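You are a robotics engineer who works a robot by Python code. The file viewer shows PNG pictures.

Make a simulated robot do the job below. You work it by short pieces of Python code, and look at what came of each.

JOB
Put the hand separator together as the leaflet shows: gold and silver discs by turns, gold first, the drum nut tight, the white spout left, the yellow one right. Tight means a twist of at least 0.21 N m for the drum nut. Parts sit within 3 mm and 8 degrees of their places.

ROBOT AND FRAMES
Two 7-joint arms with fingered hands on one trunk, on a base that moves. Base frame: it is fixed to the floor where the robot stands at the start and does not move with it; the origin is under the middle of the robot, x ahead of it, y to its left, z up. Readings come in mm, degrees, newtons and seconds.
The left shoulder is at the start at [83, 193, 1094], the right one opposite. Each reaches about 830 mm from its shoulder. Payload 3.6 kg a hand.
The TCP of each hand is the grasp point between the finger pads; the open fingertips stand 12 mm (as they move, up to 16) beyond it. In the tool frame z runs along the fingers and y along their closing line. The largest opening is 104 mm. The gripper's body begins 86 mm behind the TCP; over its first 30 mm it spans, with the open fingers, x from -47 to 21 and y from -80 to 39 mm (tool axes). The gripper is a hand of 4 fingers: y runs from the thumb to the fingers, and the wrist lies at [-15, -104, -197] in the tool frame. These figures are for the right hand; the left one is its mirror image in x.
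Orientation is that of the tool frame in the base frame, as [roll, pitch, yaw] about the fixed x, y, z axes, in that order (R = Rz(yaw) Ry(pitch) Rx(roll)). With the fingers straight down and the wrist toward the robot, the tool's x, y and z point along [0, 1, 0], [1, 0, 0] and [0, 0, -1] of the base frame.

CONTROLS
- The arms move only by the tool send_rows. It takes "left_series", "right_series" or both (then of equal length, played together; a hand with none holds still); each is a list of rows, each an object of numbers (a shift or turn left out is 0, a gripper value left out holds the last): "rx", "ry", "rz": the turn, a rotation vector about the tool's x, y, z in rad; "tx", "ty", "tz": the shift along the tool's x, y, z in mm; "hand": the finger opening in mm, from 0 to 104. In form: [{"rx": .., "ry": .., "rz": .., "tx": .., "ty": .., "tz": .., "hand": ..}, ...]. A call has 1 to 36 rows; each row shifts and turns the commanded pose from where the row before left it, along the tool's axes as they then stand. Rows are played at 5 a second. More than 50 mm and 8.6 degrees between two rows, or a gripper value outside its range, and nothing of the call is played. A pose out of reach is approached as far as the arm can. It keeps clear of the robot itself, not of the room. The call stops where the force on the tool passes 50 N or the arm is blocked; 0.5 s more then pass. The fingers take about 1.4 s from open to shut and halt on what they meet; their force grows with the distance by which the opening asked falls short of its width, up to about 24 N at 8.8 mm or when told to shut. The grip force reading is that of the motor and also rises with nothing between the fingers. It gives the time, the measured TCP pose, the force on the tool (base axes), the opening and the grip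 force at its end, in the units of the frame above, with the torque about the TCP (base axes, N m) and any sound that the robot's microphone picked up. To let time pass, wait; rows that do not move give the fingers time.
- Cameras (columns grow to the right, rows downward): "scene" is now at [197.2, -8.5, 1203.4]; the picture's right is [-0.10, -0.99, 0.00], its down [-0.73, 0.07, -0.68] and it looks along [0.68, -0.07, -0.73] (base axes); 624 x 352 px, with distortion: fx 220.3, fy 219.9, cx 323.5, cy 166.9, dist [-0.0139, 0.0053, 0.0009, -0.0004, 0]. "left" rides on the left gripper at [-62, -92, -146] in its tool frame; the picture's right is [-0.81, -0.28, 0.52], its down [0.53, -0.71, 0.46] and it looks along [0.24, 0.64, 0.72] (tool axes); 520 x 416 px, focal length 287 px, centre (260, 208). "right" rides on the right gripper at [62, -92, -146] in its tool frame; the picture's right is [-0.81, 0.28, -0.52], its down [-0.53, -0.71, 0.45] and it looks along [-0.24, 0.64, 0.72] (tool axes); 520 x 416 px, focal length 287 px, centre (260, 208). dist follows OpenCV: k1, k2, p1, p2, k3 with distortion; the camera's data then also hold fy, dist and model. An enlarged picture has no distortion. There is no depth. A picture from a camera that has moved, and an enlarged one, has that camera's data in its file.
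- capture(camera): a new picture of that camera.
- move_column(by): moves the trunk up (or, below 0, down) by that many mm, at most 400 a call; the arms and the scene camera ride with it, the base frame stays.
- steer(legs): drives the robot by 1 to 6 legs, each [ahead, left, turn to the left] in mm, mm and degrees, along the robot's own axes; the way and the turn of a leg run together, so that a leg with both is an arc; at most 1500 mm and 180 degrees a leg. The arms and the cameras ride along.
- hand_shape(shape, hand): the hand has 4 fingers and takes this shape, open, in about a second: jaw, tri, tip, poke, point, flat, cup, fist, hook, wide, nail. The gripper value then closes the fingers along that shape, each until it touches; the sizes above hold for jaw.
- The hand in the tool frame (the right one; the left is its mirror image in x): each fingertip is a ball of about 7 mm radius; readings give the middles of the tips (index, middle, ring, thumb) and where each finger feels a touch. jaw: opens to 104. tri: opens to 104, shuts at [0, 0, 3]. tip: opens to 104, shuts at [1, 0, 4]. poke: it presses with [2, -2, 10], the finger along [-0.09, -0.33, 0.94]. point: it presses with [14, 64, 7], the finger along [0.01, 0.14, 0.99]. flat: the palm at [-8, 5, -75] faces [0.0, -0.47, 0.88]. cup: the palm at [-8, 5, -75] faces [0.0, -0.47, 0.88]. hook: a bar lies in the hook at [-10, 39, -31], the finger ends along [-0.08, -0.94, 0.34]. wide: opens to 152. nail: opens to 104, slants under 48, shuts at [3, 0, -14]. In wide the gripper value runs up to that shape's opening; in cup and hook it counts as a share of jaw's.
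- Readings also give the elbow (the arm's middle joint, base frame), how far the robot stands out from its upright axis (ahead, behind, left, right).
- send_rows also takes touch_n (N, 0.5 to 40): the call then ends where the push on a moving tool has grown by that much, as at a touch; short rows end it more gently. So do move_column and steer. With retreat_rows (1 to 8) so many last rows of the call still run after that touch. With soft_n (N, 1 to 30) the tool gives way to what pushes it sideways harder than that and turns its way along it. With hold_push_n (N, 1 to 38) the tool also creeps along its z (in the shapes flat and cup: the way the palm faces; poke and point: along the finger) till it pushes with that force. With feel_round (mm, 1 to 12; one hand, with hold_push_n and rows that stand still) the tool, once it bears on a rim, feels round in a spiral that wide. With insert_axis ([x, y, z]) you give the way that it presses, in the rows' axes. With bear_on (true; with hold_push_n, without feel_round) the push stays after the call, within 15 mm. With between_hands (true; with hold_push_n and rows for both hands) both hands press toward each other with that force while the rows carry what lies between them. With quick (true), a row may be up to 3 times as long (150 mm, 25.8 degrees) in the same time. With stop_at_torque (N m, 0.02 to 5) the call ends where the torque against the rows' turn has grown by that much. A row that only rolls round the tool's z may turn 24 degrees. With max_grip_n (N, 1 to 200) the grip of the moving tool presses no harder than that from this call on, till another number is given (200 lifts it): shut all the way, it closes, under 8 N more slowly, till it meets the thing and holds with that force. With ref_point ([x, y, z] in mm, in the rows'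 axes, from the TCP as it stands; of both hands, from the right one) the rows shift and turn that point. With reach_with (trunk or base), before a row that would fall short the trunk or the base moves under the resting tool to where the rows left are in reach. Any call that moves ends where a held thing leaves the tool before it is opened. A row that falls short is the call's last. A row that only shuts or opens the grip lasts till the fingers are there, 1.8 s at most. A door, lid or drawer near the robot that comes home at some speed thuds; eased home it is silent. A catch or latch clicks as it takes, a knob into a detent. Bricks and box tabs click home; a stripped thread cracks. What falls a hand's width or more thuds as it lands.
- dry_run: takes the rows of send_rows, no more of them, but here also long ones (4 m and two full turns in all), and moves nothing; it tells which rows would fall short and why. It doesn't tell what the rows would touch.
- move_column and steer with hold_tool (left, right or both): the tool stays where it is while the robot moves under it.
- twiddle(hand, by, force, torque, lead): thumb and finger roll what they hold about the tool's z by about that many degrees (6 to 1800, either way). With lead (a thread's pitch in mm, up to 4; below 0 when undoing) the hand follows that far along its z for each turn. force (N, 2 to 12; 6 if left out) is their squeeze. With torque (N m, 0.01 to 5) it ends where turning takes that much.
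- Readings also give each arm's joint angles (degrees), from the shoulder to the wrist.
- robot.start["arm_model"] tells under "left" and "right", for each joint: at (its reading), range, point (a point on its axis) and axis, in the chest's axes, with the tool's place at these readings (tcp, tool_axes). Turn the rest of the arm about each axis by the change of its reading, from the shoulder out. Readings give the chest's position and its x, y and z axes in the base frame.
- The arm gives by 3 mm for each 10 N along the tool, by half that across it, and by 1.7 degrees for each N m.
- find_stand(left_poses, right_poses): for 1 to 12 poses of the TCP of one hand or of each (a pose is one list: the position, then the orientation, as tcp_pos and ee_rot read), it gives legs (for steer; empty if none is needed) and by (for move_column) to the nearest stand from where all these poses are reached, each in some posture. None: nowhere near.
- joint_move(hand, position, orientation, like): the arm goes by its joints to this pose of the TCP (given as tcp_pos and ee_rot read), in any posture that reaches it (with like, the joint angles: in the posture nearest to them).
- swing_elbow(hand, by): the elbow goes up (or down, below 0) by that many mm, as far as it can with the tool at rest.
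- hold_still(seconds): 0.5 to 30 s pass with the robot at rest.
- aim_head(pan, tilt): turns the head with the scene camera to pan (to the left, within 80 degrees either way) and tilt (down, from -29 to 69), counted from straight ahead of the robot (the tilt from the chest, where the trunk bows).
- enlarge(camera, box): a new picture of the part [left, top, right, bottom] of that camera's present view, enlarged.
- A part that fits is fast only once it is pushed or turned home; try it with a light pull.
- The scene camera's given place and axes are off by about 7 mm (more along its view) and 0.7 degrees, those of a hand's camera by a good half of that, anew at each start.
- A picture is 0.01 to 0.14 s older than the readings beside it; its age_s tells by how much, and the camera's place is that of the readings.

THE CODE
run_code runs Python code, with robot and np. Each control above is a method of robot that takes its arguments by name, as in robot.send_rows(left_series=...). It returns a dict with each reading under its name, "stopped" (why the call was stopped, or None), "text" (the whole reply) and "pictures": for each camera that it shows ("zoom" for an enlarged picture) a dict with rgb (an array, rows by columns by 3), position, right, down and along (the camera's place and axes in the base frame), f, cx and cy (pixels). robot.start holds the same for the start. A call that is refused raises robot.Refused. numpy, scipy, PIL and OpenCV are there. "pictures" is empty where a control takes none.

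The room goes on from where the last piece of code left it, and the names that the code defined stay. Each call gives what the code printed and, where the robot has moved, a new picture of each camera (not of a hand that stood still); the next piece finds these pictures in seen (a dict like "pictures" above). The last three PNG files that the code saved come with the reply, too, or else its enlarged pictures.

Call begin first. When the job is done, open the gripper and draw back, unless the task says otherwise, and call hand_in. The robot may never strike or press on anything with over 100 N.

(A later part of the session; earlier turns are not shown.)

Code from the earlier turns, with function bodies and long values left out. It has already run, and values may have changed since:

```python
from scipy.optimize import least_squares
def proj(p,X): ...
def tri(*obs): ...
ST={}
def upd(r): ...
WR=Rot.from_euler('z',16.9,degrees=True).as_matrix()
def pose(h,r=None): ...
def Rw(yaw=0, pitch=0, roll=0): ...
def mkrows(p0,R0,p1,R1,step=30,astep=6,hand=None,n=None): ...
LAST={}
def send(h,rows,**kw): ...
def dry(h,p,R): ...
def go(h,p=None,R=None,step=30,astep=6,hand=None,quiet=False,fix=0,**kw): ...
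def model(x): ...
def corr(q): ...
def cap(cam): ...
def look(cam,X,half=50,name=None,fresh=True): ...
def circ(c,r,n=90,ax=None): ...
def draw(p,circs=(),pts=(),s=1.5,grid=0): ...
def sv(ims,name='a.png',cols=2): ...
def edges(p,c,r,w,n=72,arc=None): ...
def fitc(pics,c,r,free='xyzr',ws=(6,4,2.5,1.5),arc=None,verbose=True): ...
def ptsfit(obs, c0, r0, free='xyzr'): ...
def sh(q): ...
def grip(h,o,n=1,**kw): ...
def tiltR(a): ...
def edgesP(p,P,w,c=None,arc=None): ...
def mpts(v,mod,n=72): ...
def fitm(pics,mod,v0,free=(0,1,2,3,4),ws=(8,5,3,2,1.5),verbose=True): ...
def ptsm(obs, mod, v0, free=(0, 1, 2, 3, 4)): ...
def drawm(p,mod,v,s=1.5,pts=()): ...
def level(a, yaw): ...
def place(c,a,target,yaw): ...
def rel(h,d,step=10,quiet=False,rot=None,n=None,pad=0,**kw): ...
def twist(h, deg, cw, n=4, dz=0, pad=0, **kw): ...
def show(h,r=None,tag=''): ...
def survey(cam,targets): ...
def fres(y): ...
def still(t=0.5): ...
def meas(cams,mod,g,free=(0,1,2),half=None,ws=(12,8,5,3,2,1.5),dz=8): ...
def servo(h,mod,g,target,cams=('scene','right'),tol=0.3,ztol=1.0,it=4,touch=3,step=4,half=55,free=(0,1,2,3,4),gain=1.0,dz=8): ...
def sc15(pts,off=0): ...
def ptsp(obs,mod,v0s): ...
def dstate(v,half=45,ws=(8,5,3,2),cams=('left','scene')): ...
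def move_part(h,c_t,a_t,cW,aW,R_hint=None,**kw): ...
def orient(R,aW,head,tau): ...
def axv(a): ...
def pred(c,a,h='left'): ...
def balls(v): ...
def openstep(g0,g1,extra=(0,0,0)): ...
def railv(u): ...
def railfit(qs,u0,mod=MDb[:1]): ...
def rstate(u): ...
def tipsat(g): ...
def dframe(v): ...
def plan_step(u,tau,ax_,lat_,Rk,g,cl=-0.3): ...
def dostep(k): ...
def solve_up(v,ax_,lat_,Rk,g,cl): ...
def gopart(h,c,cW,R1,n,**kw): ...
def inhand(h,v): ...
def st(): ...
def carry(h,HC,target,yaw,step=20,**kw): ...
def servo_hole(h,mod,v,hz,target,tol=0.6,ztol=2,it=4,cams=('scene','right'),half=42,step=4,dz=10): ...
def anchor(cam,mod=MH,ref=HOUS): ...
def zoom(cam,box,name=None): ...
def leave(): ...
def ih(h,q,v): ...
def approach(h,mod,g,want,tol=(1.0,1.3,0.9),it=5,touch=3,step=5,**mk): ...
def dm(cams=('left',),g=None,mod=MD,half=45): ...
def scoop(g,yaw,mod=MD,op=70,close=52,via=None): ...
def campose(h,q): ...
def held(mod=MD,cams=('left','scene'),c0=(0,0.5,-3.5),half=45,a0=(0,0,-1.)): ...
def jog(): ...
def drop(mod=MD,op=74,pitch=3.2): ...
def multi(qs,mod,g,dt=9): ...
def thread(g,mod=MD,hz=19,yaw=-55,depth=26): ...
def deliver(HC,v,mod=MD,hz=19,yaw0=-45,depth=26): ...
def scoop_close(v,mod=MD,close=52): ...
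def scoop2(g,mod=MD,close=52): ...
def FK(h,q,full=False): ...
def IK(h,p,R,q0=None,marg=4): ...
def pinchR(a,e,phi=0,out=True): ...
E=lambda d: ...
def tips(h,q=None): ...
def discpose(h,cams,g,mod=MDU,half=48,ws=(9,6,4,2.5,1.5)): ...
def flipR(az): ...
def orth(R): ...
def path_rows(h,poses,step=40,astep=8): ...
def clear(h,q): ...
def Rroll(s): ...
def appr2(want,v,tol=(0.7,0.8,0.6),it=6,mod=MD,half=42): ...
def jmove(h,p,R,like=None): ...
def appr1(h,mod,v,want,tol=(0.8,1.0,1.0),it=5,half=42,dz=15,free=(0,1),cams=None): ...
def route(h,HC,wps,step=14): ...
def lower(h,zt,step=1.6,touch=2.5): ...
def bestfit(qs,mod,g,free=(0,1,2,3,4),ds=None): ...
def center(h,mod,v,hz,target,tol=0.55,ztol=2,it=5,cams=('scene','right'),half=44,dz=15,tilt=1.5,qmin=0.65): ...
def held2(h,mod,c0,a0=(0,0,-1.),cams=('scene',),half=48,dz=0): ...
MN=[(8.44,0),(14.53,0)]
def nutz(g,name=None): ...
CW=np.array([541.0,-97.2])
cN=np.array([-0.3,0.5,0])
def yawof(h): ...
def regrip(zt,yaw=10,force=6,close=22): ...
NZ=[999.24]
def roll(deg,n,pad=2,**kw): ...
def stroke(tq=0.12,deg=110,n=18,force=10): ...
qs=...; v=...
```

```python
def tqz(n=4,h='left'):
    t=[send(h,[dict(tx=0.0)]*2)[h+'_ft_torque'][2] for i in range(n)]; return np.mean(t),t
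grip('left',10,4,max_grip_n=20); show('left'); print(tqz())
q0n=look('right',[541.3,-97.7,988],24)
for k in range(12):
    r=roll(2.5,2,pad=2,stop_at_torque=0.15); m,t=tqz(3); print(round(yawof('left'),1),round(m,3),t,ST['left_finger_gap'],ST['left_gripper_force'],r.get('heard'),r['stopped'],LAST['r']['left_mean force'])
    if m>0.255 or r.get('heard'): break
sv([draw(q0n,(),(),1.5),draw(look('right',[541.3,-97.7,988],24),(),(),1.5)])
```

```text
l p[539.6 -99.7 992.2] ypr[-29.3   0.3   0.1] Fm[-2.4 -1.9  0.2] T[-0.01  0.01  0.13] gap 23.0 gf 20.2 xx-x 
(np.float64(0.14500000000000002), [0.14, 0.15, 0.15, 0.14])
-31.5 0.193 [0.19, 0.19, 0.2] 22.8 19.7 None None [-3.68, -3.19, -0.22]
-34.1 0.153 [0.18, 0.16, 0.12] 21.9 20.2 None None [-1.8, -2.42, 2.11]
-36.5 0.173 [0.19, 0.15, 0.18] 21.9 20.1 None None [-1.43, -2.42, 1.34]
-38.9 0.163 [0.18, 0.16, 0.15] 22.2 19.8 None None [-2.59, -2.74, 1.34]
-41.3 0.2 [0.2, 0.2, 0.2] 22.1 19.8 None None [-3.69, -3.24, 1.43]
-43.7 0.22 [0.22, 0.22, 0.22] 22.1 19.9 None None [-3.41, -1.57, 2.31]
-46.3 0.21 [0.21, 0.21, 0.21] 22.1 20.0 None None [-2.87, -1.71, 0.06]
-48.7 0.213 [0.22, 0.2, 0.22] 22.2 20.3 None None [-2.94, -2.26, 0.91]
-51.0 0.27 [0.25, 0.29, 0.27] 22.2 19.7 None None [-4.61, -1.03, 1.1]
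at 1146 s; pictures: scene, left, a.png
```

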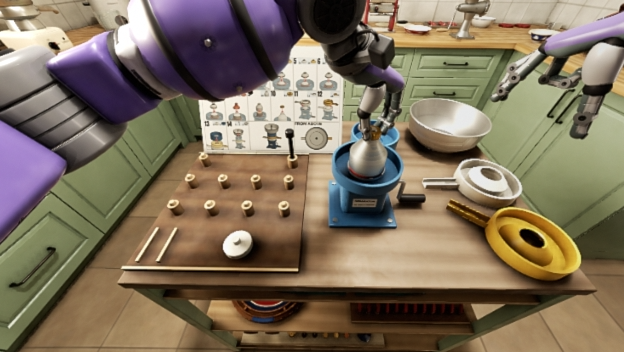

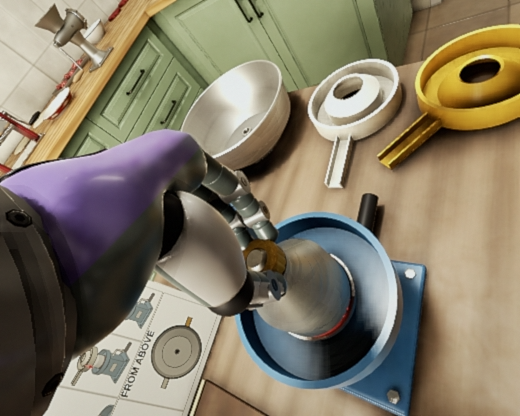

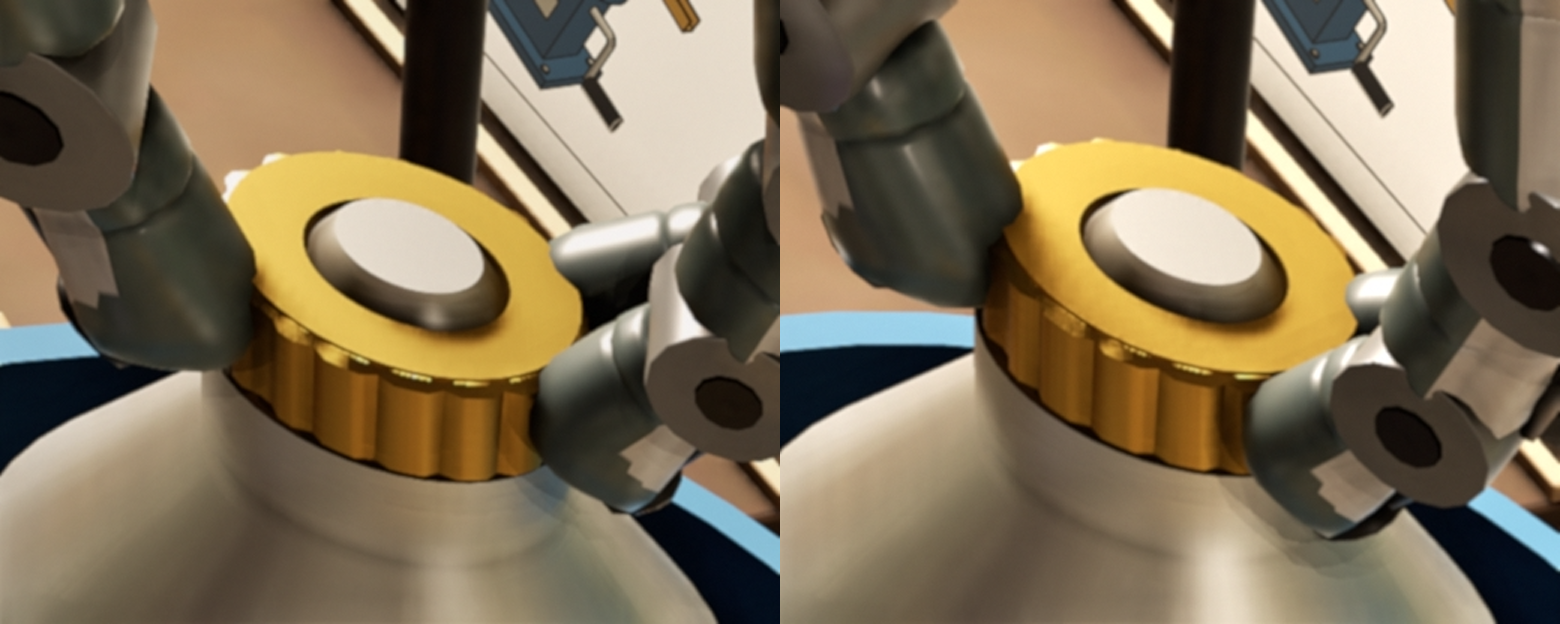

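```python
def mf(h='left',n=5):
    r=send(h,[dict(tx=0.0)]*n); return WR.T@np.array(r[h+'_mean force'])
def null(h='left',k=0.3,tol=1.2,it=4,fz=0.5):
    for i in range(it):
        F=mf(h); 
        if np.hypot(*F[:2])<tol: break
        d=np.clip(np.array([F[0]*k,F[1]*k,(F[2]-fz)*0.2]),-1.2,1.2); t=pose(h)[1].T@d
        send(h,[dict(tx=float(t[0]),ty=float(t[1]),tz=float(t[2]))]+[dict(tx=0.0)]*2)
    return F
for k in range(10):
    F=null(); m0,t=tqz(3); print('  nulled',F,round(m0,3))
    if m0>0.30 and k>0: break
    r=roll(3,3,pad=2); m,t=tqz(3); print(round(yawof('left'),1),round(m,3),t,ST['left_finger_gap'],r.get('heard'),r['stopped'],LAST['r']['left_mean force'])
    if m>0.34 or r.get('heard'): break
sv([draw(look('scene',[541.3,-97.7,940],90),(),(),1.4),draw(look('right',[541.3,-97.7,988],24),(),(),1.5)])
```

```text
nulled [-1.12 -0.89 -0.18] 0.247
-54.3 0.277 [0.25, 0.3, 0.28] 21.7 None None [0.41, -0.5, 2.81]
  nulled [ 0.02 -0.77  2.46] 0.223
-57.1 0.267 [0.27, 0.27, 0.26] 22.1 None None [-0.1, -0.71, 2.43]
  nulled [-0.02 -0.62  2.38] 0.277
-59.9 0.283 [0.27, 0.28, 0.3] 22.4 None None [-0.49, -0.52, 0.13]
  nulled [-0.35 -0.68  0.18] 0.283
-63.0 0.32 [0.31, 0.32, 0.33] 22.4 None None [-0.66, -0.22, 0.1]
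  nulled [-0.68  0.11 -0.04] 0.307
at 1177 s; pictures: scene, left, a.png
```

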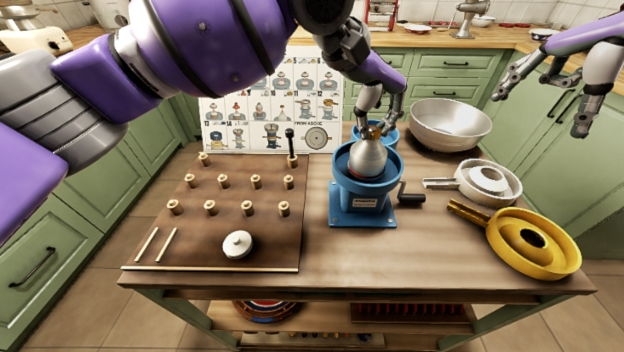

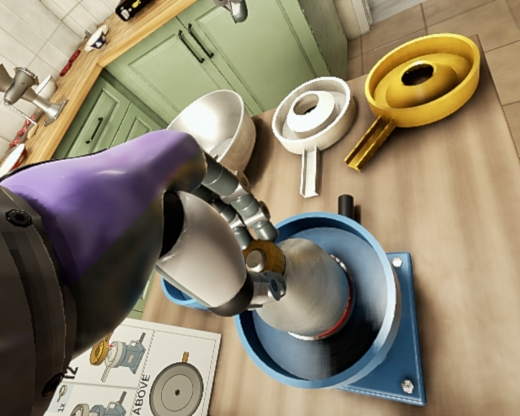

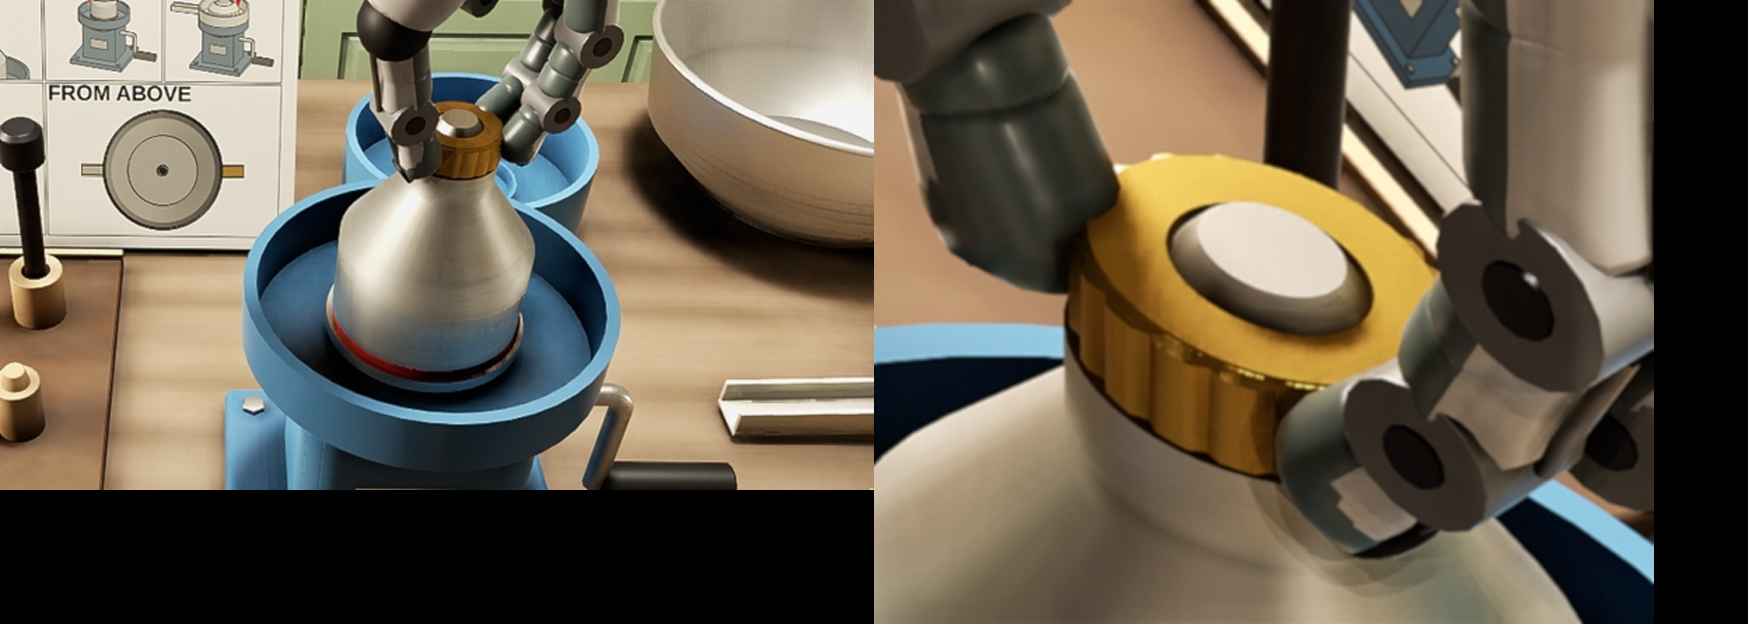

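```python
grip('left',48,5); print('zero',tqz(5))
rel('left',[0,0,50],step=8,quiet=True)
go('left',[500,20,1060],Rw(-60),step=25,hand=90); still()
anchor('scene'); anchor('right')
v,qs=nutz(993.4); VN=v.copy()
q2=[look(c_,[541.5,-97.5,950],58) for c_ in('scene','right')]
MDR=[(8.44,0),(14.53,0),(35.3,-83.2)]
v=bestfit(q2,MDR,v)
sv([drawm(q,MDR,v) for q in q2])
```

```text
zero (np.float64(0.018), [0.01, 0.01, 0.0, 0.04, 0.03])
l p[ 503.    20.3 1060.9] ypr[-60.2   0.1  -0.2] F[ 0.1  0.2 -0.3] T[ 0.05 -0.01  0.  ] gap 90.1 gf 0.1  
anchor scene [-0.27 -0.05  0.  ] q 0.96
anchor right [-0.31  0.45  0.  ] q 0.93
best [541.18 -97.61 993.48   0.     0.  ] q 0.72
best [541.12 -97.58 993.46   0.3   -0.21] q 0.77
at 1185 s; pictures: scene, left, a.png
```

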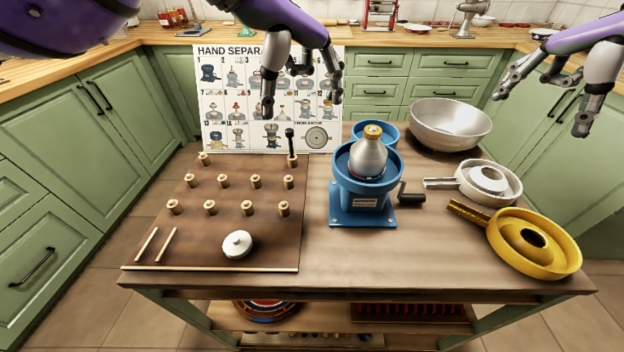

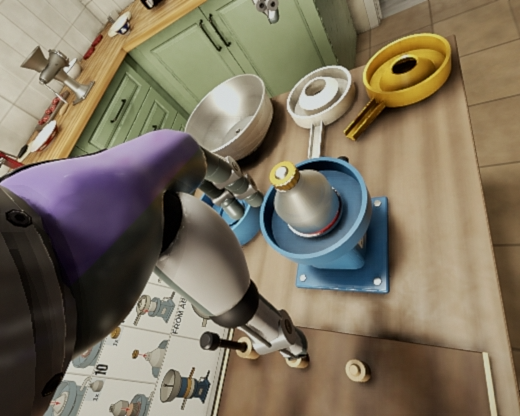

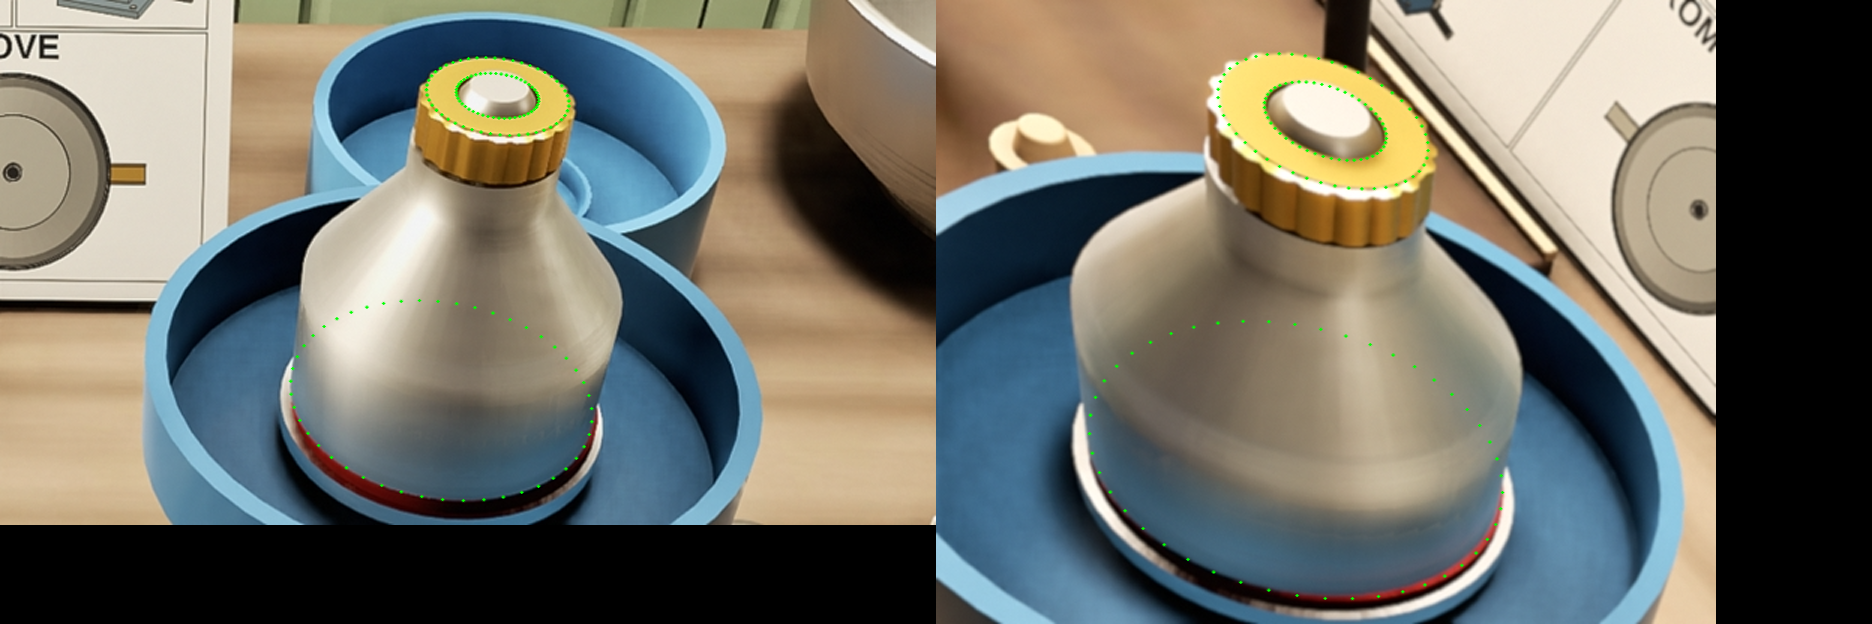

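```python
print(dry('right',[600,-440,960],Rw(10)))
go('right',[600,-460,950],Rw(10),step=25); still()
qw=[look(c_,[603,-400,800],105) for c_ in('right','scene','left')]
qy=[look(c_,[440,-395,800],115) for c_ in('scene',)]
sv([draw(q,(),(),1.5) for q in qw+qy])
```

```text
right hand would fall short: row 2, 3, 4 (row 2: joint 7 at its end (1 is at the shoulder); short by 12.0 mm and 0.0 degrees; another posture of the arm reaches the last pose; with reach_with the robot looks for a place from which the rows are in reach)
right fingertips at the last pose, as now bent (base frame): [[922.0, -442.0, 957.0], [930.0, -457.0, 957.0], [881.0, -502.0, 1017.0], [825.0, -502.0, 959.0]]
r p[ 532.8 -368.7 1020.7] ypr[16.3  0.2  0.3] F[ 0.3  0.3 -1.1] T[-0.01 -0.05  0.  ] gap 97.7 gf 0.1  {'right hand out of reach, approached as far as the arm can': 'row 3 (row 3: joint 7 at its end (1 is at the shoulder); short by 10.0 mm and 0.0 degrees)'}
at 1187 s; pictures: scene, right, a.png
```

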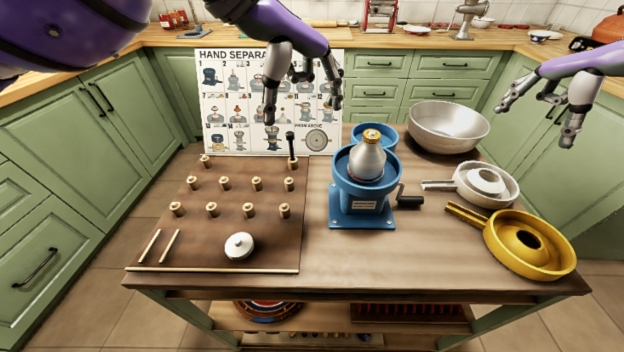

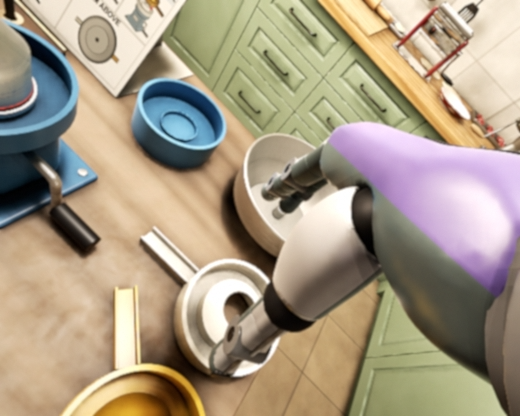

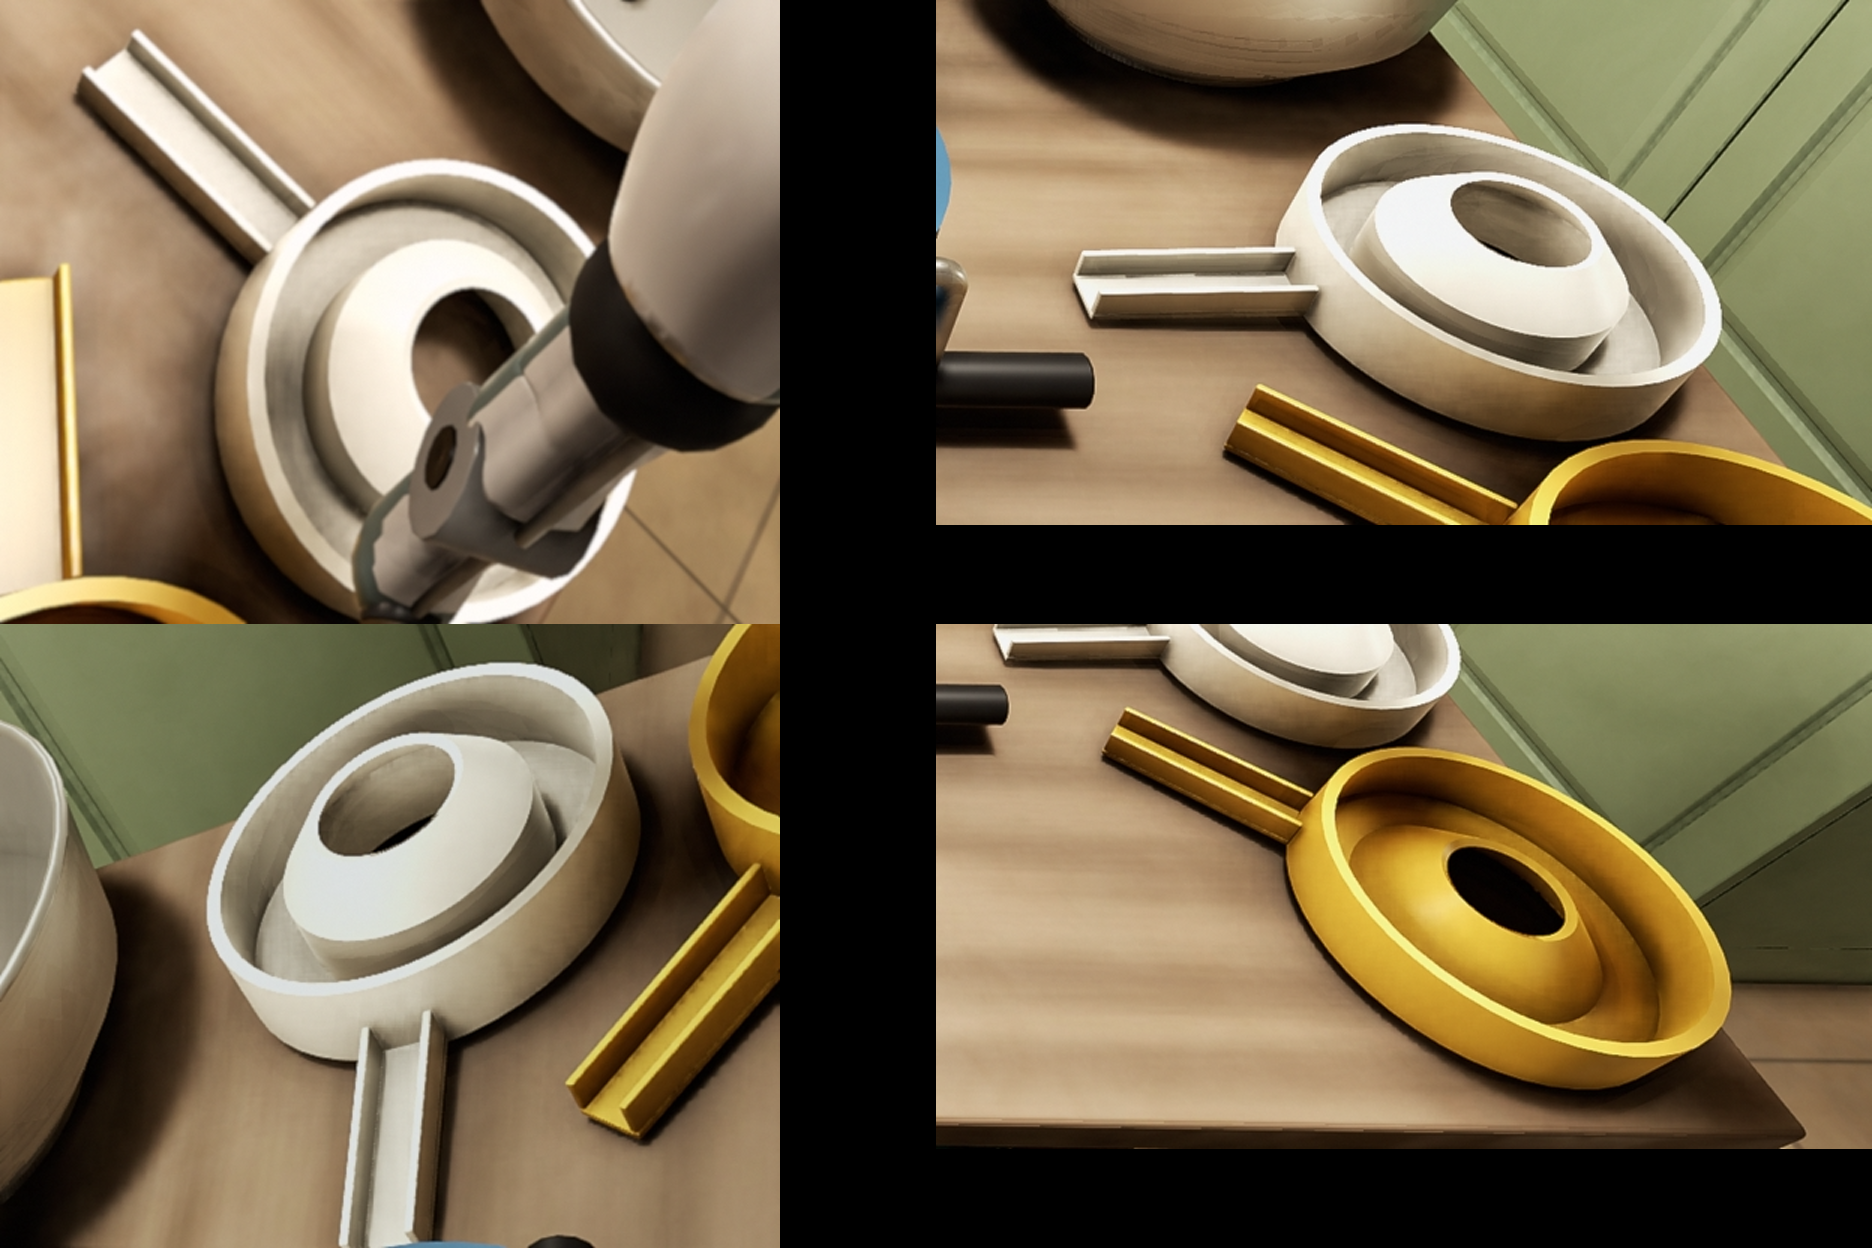

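```python
X,er=tri((qw[1],(1521-936)/1.5,223/1.5),(qw[2],388/1.5,(799-624)/1.5)); print(X,er)
hole=fitc(qw,X,25,ws=(10,6,4,2.5,1.5))
for dz in(-8,-12,-16):
    ro=fitc(qw,hole[0]+[0,0,dz],70.6,free='xyz',ws=(6,4,2.5,1.5))
ri=fitc(qw,ro[0],65.5,free='xyz',ws=(4,2.5,1.5))
# trough corners (top of walls at tip and root)
def P3(*o): 
    X,e=tri(*o); print(X,e); return X
a1=P3((qw[0],137/1.5,32/1.5),(qw[1],(1082-936)/1.5,252/1.5))
a2=P3((qw[0],86/1.5,69/1.5),(qw[1],(1098-936)/1.5,293/1.5))
b1=P3((qw[0],312/1.5,208/1.5),(qw[1],(1295-936)/1.5,249/1.5),(qw[2],365/1.5,(1028-624)/1.5))
b2=P3((qw[0],271/1.5,250/1.5),(qw[1],(1317-936)/1.5,288/1.5),(qw[2],428/1.5,(1012-624)/1.5))
MW0=[(70.6,0),(65.5,0),(hole[1],hole[0][2]-ro[0][2]),(70.6,-28)]
sv([drawm(q,MW0,ro[0],1.5) for q in qw])
```

```text
[ 592.77 -424.29  833.45] [0.05 0.05]
c [ 594.49 -425.56  832.49] r 23.58 med 0.26 197
c [ 594.66 -425.8   821.09] r 70.60 med 0.27 192
c [ 594.66 -425.8   821.1 ] r 70.60 med 0.26 192
c [ 594.63 -425.74  821.15] r 70.60 med 0.25 192
c [ 596.5  -427.41  819.14] r 65.50 med 0.43 196
[ 611.24 -273.22  798.55] [0.16 0.16]
[ 589.86 -272.54  797.62] [0.38 0.38]
[ 607.5  -356.74  803.97] [0.37 0.27 0.46]
[ 586.73 -356.39  803.6 ] [0.97 0.36 1.01]
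at 1187 s; pictures: a.png
```

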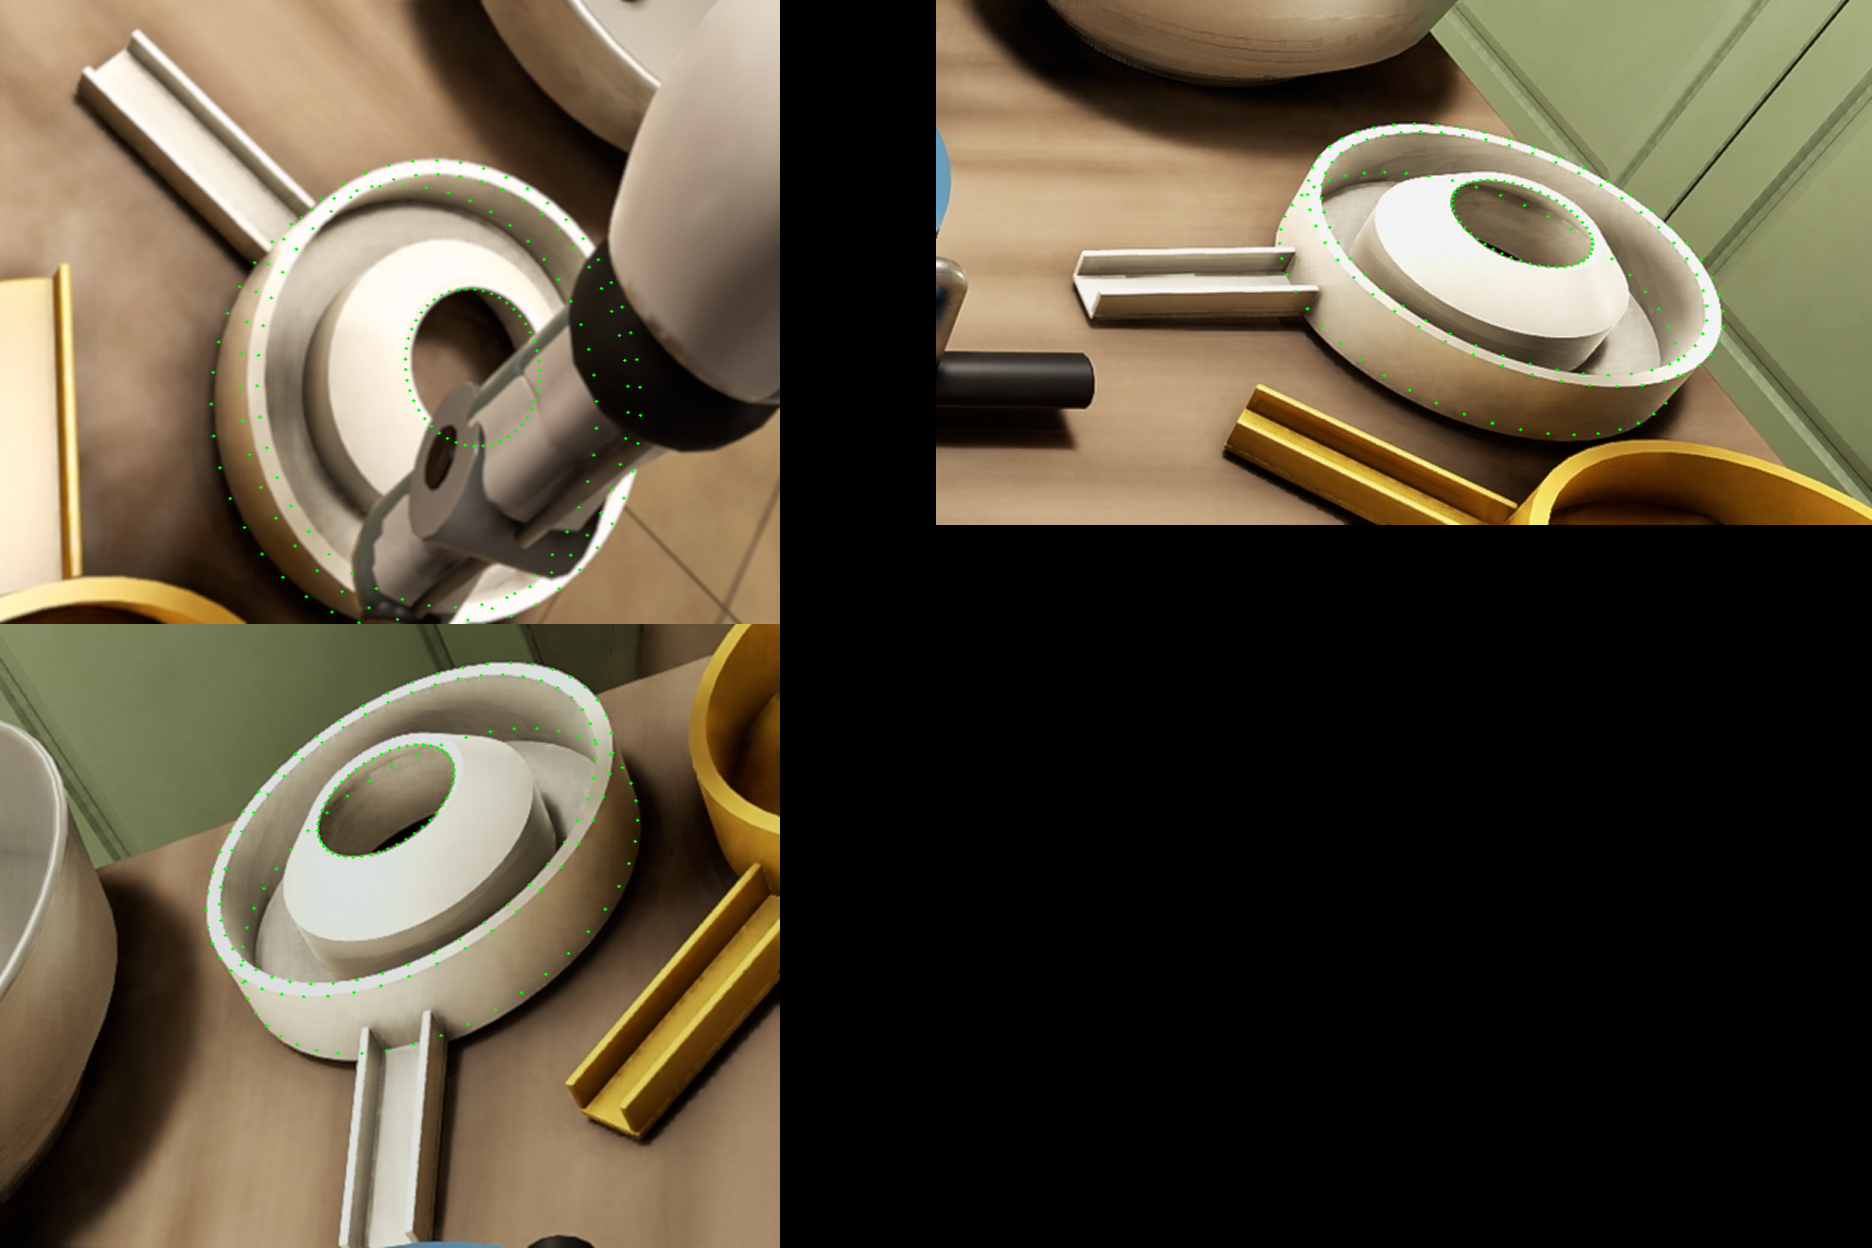

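```python
VW=np.array([594.6,-425.7,821.1,0,0]); AZW=87.7
qf=[120,60,-50,100,90,-80,10]
for nm,p,yaws in(('white',[594,-426,800],(-20,0,20,40)),('hous',[541,-97,930],(-60,-40,0,20,40)),('hous hi',[541,-97,1060],(-60,-40,0,20,40)),('yellow',[427,-413,800],(25,90,105,120)),('chamber',[780,-163,800],(0,20,40)),('bowl',[780,-375,850],(0,30))):
    for y in yaws:
        q,er=IK('right',np.array(p,float),Rw(y),qf); print(nm,y,q.round(),round(er,1),FK('right',q,True)[2][3].round())
q0=np.array(ST['right_joint angles']); q1,er=IK('right',np.array([560,-400,1080.]),Rw(20),qf); print(q0,q1.round(),er)
for s in np.linspace(0,1,7):
    q=q0+(q1-q0)*s; P,R,pts=FK('right',q,True); print(P.round(),pts[5].round(),round(clear('right',q)))
```

```text
white -20 [ 87.  66. -63.  88.  50. -57.  49.] 0.0 [ 212. -472. 1034.]
white 0 [ 89.  68. -65.  83.  68. -46.  18.] 0.0 [ 206. -477. 1041.]
white 20 [ 87.  66. -60.  74.  90. -49. -20.] 0.0 [ 214. -471. 1034.]
white 40 [ 87.  59. -51.  60. 100. -63. -53.] 0.0 [ 240. -452. 1018.]
hous -60 [ 131.   22.  -97.   99.   71. -111.  133.] 0.0 [ 380. -286. 1150.]
hous -40 [ 121.   28.  -85.  108.   56. -111.  112.] 0.0 [ 371. -319. 1105.]
hous 0 [105.  39. -66. 117.  48. -95.  67.] 0.0 [ 335. -370. 1044.]
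hous 20 [104.  44. -65. 116.  57. -81.  46.] 0.0 [ 319. -393. 1046.]
hous 40 [105.  46. -64. 111.  70. -72.  21.] 0.0 [ 310. -404. 1050.]
hous hi -60 [ 152.   20. -101.   92.   88. -111.  124.] 0.0 [ 350. -275. 1252.]
hous hi -40 [ 143.   27.  -88.  101.   75. -111.  107.] 0.0 [ 355. -311. 1212.]
hous hi 0 [ 125.   36.  -64.  110.   65. -102.   65.] 0.0 [ 350. -358. 1132.]
hous hi 20 [123.  40. -62. 109.  72. -91.  44.] 0.0 [ 337. -379. 1124.]
hous hi 40 [121.  42. -60. 104.  83. -84.  20.] 0.0 [ 331. -387. 1117.]
yellow 25 [ 95.  97. -87. 110.  97. -31. -19.] 0.0 [  76. -510. 1113.]
yellow 90 [ 81.  78. -60.  81. 121. -80. -96.] 0.0 [ 160. -496. 1059.]
yellow 105 [  81.   72.  -56.   76.  116.  -92. -106.] 0.0 [ 183. -485. 1042.]
yellow 120 [  84.   67.  -56.   72.  110. -102. -117.] 0.0 [ 206. -474. 1033.]
chamber 0 [110.   4. -73.  12.  65. -45.  11.] 0.4 [ 390. -188. 1050.]
chamber 20 [109.   6. -63.  11.  76. -45. -22.] 8.7 [ 390. -204. 1050.]
chamber 40 [108.   7. -45.  11.  73. -51. -50.] 25.3 [ 390. -217. 1049.]
bowl 0 [113.  23. -63.  11.  75. -47. -16.] 17.3 [ 379. -292. 1074.]
bowl 30 [112.  25. -55.  11.  87. -54. -55.] 42.5 [ 373. -309. 1074.]
[ 116.7   76.8  -63.2  100.5  -91.8   74.4 -172.6] [119.  67. -53.  82.  88. -87.  -6.] 0.0013580431440590368
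[ 533. -368. 1021.] [ 436. -412. 1218.] 224
[ 569. -251. 1151.] [ 443. -418. 1229.] 223
[ 595. -275. 1320.] [ 448. -424. 1240.] 272
[ 632. -411. 1384.] [ 454. -431. 1250.] 269
[ 663. -519. 1298.] [ 458. -437. 1260.] 266
[ 646. -502. 1155.] [ 463. -443. 1269.] 264
[ 560. -400. 1080.] [ 467. -450. 1277.] 262
at 1187 s; pictures: none, as the robot has not moved
```

```python
jmove('right',[560,-400,1080],Rw(20),q1); print(ST['right_joint angles'])
r=upd(robot.hand_shape(shape='wide',hand='right')); grip('right',152,4); print(ST['right_fingertips'],ST['right_finger_gap'])
go('right',[594,-421,880],Rw(20),step=20); still(); print(ST['right_joint angles'])
qw=[look(c_,VW[:3],100) for c_ in('right','scene','left')]
MW=[(70.6,0),(65.5,0),(23.6,11.4)]
v=fitm(qw[:1],MW,VW,free=(0,1),ws=(12,8,5,3,2)); v2=fitm(qw[1:],MW,VW,free=(0,1,2),ws=(8,5,3,2))
sv([drawm(q,MW,v,1.3,tips('right',qw[0])) for q in qw])
```

```text
r p[ 560.1 -399.8 1079.8] ypr[20.1  0.3 -0.2] F[-0.1 -0.1  0.7] T[-0.   -0.01  0.05] gap 97.7 gf 0.0  
[114.5, 66.1, -46.3, 82.8, 85.4, -88.9, -6.1]
[[5.5, 82.2, -14.0], [-11.0, 82.8, -12.5], [-27.3, 83.8, -16.9], [0.1, -83.2, -14.9]] 151.9
r p[ 591.7 -420.1  880.5] ypr[20.1 -0.   0. ] F[-0.3  0.1  0.2] T[0.04 0.02 0.01] gap 151.9 gf 0.1  
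[90.8, 67.4, -50.2, 79.2, 85.7, -61.7, -15.1]
fit [ 593.81 -427.47  821.1     0.      0.  ] inl 0.58 199
fit [ 594.44 -426.35  821.7     0.      0.  ] inl 0.54 432
at 1198 s; pictures: scene, right, a.png
```

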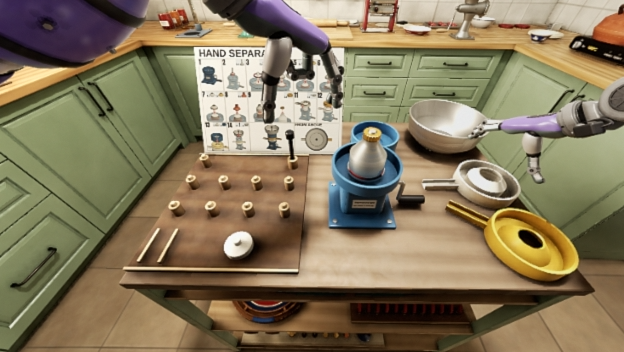

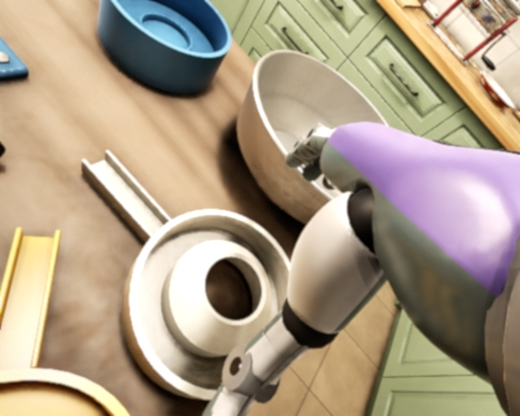

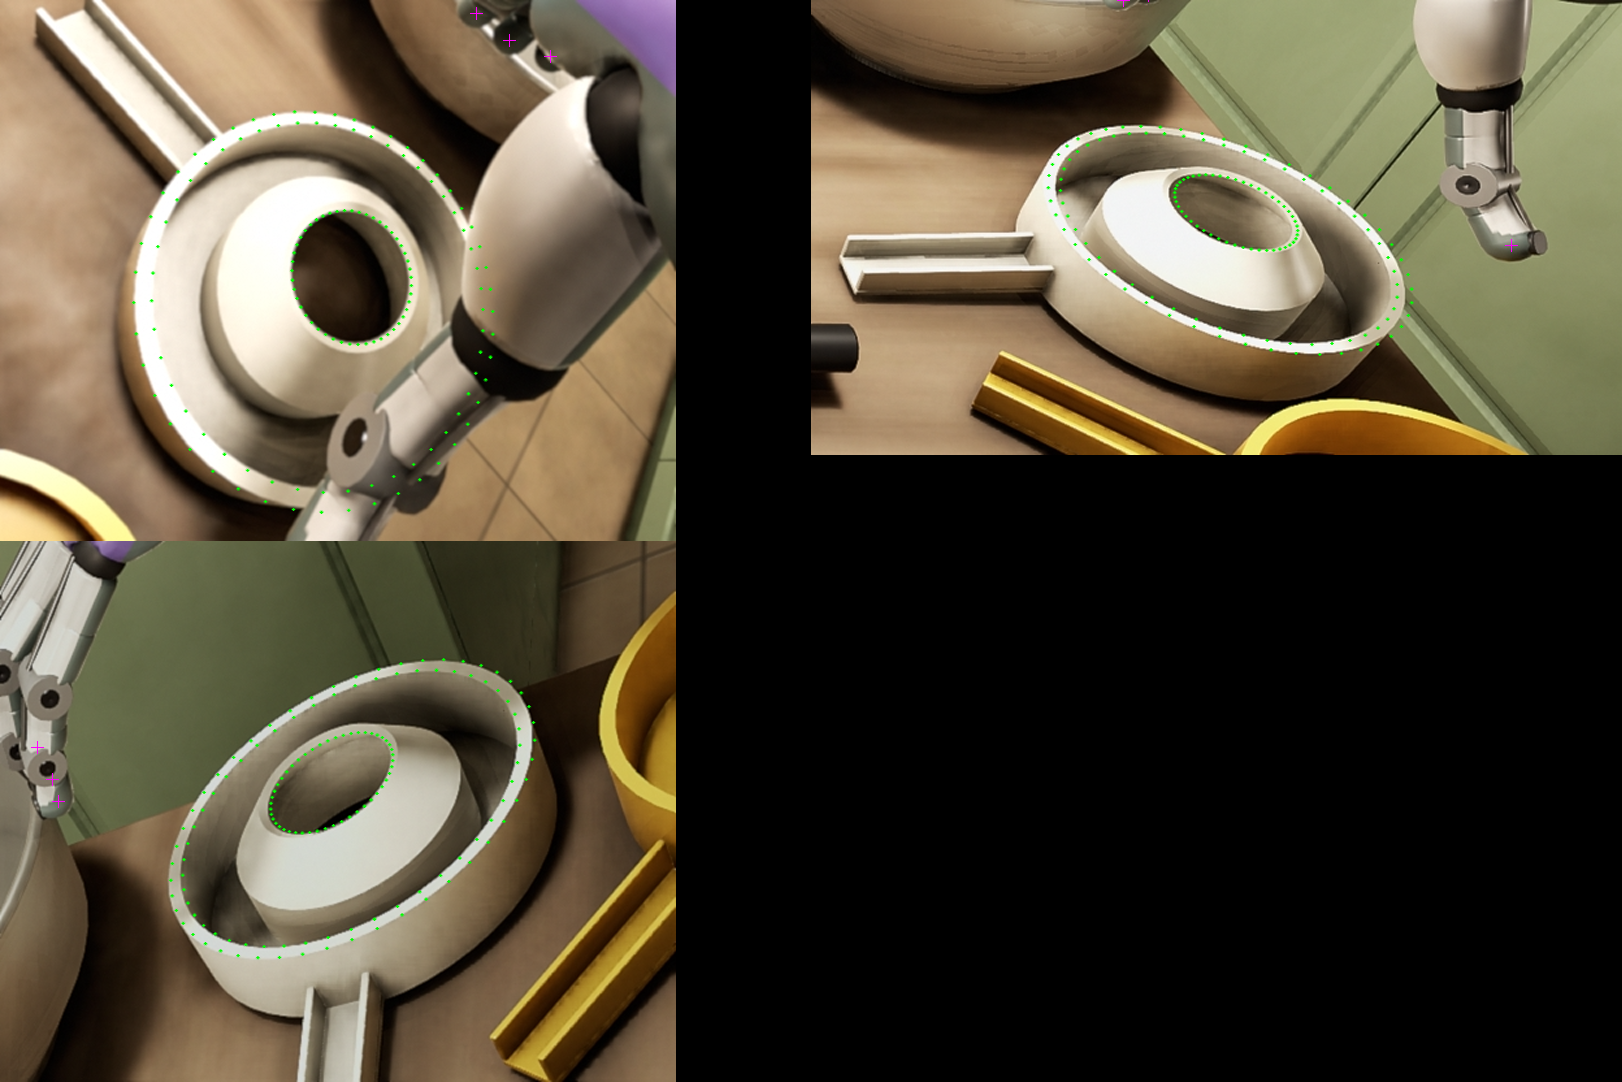

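```python
for rr in(69.5,70,70.6):
    m=[(rr,0),(rr-5,0),(23.3,11.4)]; v=fitm(qw,m,VW,ws=(6,4,2.5,1.5))
qb=[look(c_,[780,-375,830],135) for c_ in('scene','left','right')]
sv([draw(q,(),(),1.4) for q in qb])
```

```text
fit [ 593.61 -426.64  821.49   -0.79   -0.31] inl 0.57 617
fit [ 594.03 -426.92  821.04   -0.7    -0.13] inl 0.58 622
fit [ 594.6  -427.28  820.65   -0.48   -0.06] inl 0.52 617
at 1198 s; pictures: a.png
```

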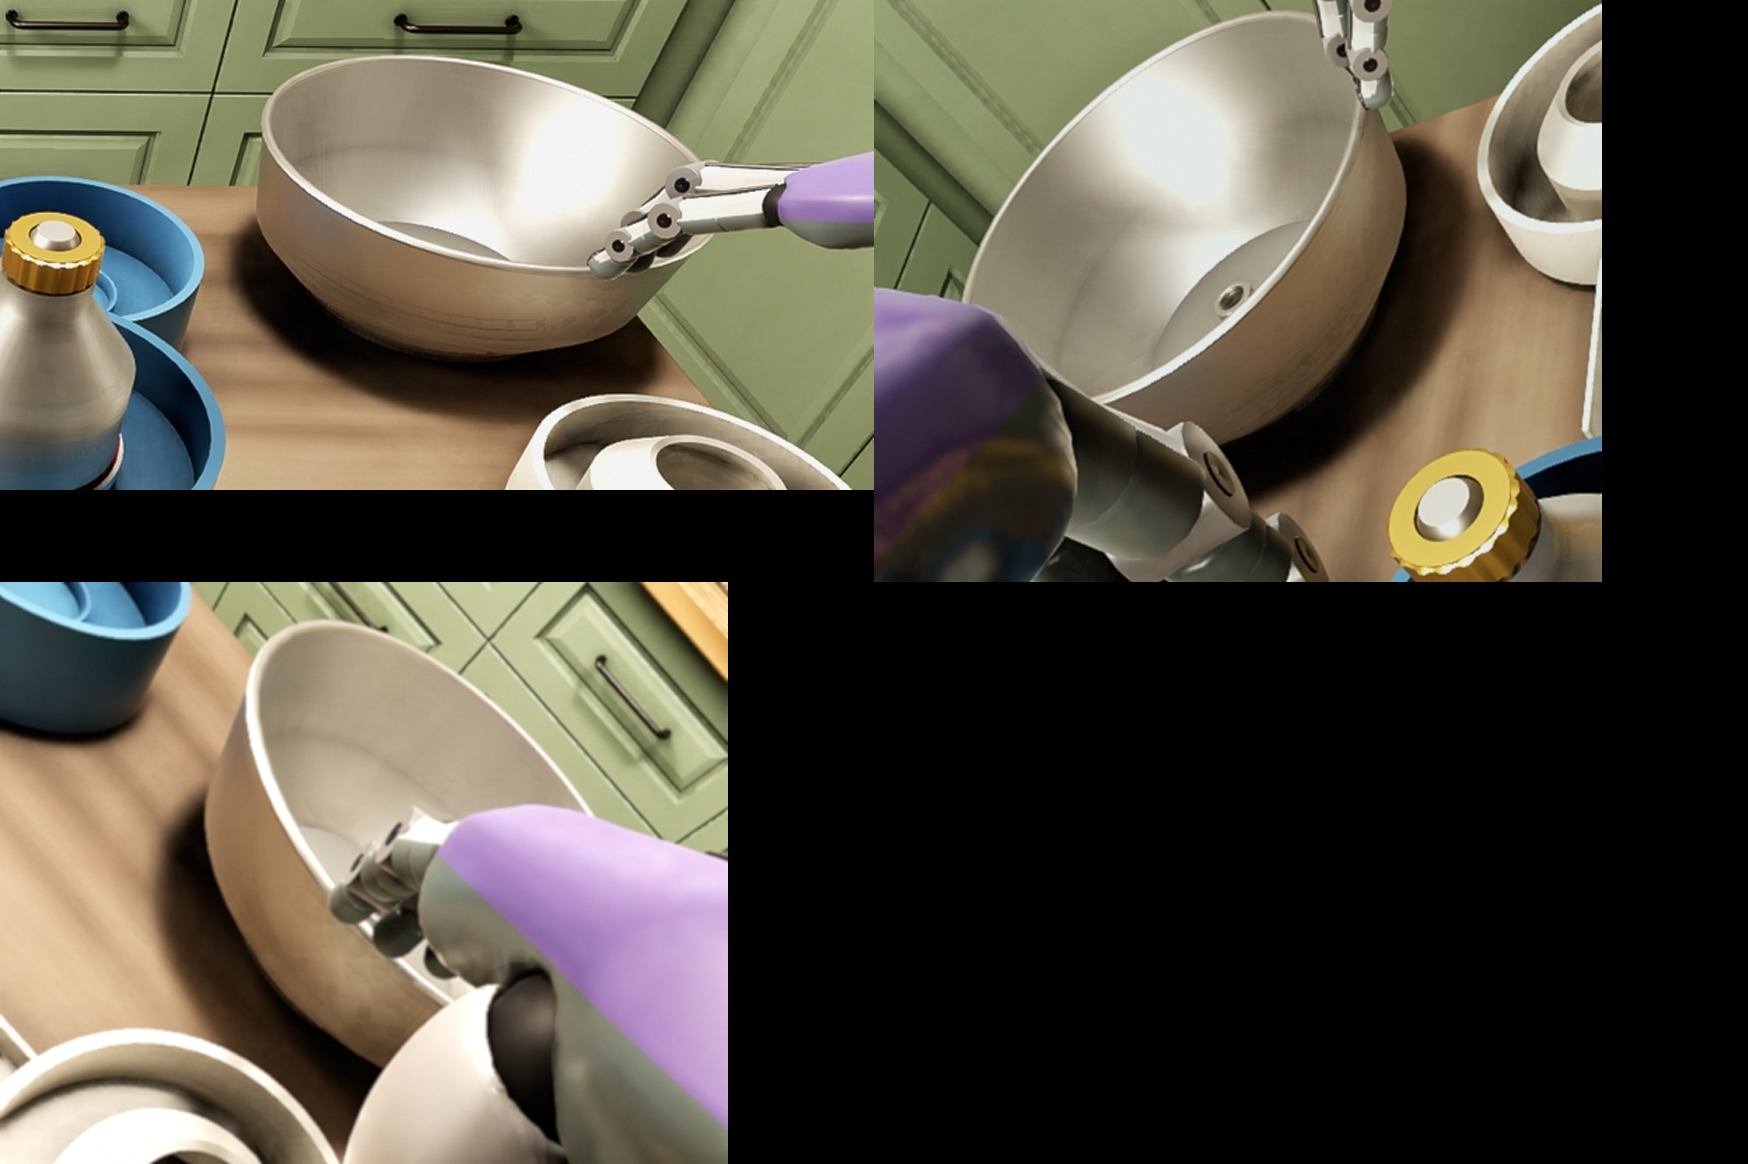

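```python
def ptsc(obs,c0,r0):
    def f(u):
        P=np.array([u[:3]+u[3]*E(a) for a in np.arange(0,360,0.5)]); out=[]
        for p,qq in obs:
            uv=proj(p,P); t=np.roll(uv,-1,0)-np.roll(uv,1,0); t/=np.linalg.norm(t,axis=1,keepdims=True)
            for q in qq:
                d=uv-np.array(q); i=(d**2).sum(1).argmin(); out.append(t[i,0]*d[i,1]-t[i,1]*d[i,0])
        return out
    o=least_squares(f,np.r_[c0,r0].astype(float),diff_step=1e-5); print(o.x,np.abs(o.fun).max().round(2)); return o.x
sc=lambda L,ox,oy,s:[((x-ox)/s,(y-oy)/s) for x,y in L]
u=ptsc([(qb[0],sc([(265,122),(300,77),(400,57),(520,70),(620,106),(330,205),(420,247),(540,270)],0,0,1.4)),
        (qb[1],sc([(968,295),(1030,172),(1150,57),(1280,13),(1355,140),(1300,250),(1200,350)],874,0,1.4)),
        (qb[2],sc([(325,622),(252,700),(290,830),(450,668),(560,772)],0,582,1.4))],[790,-375,865],105)
BOWL=u.copy()
sv([drawm(q,[(u[3],0),(u[3]-5,-30),(65,782-u[2])],u[:3],1.4) for q in qb])
```

```text
[ 800.2  -392.11  877.7   114.01] 2.46
at 1198 s; pictures: a.png
```

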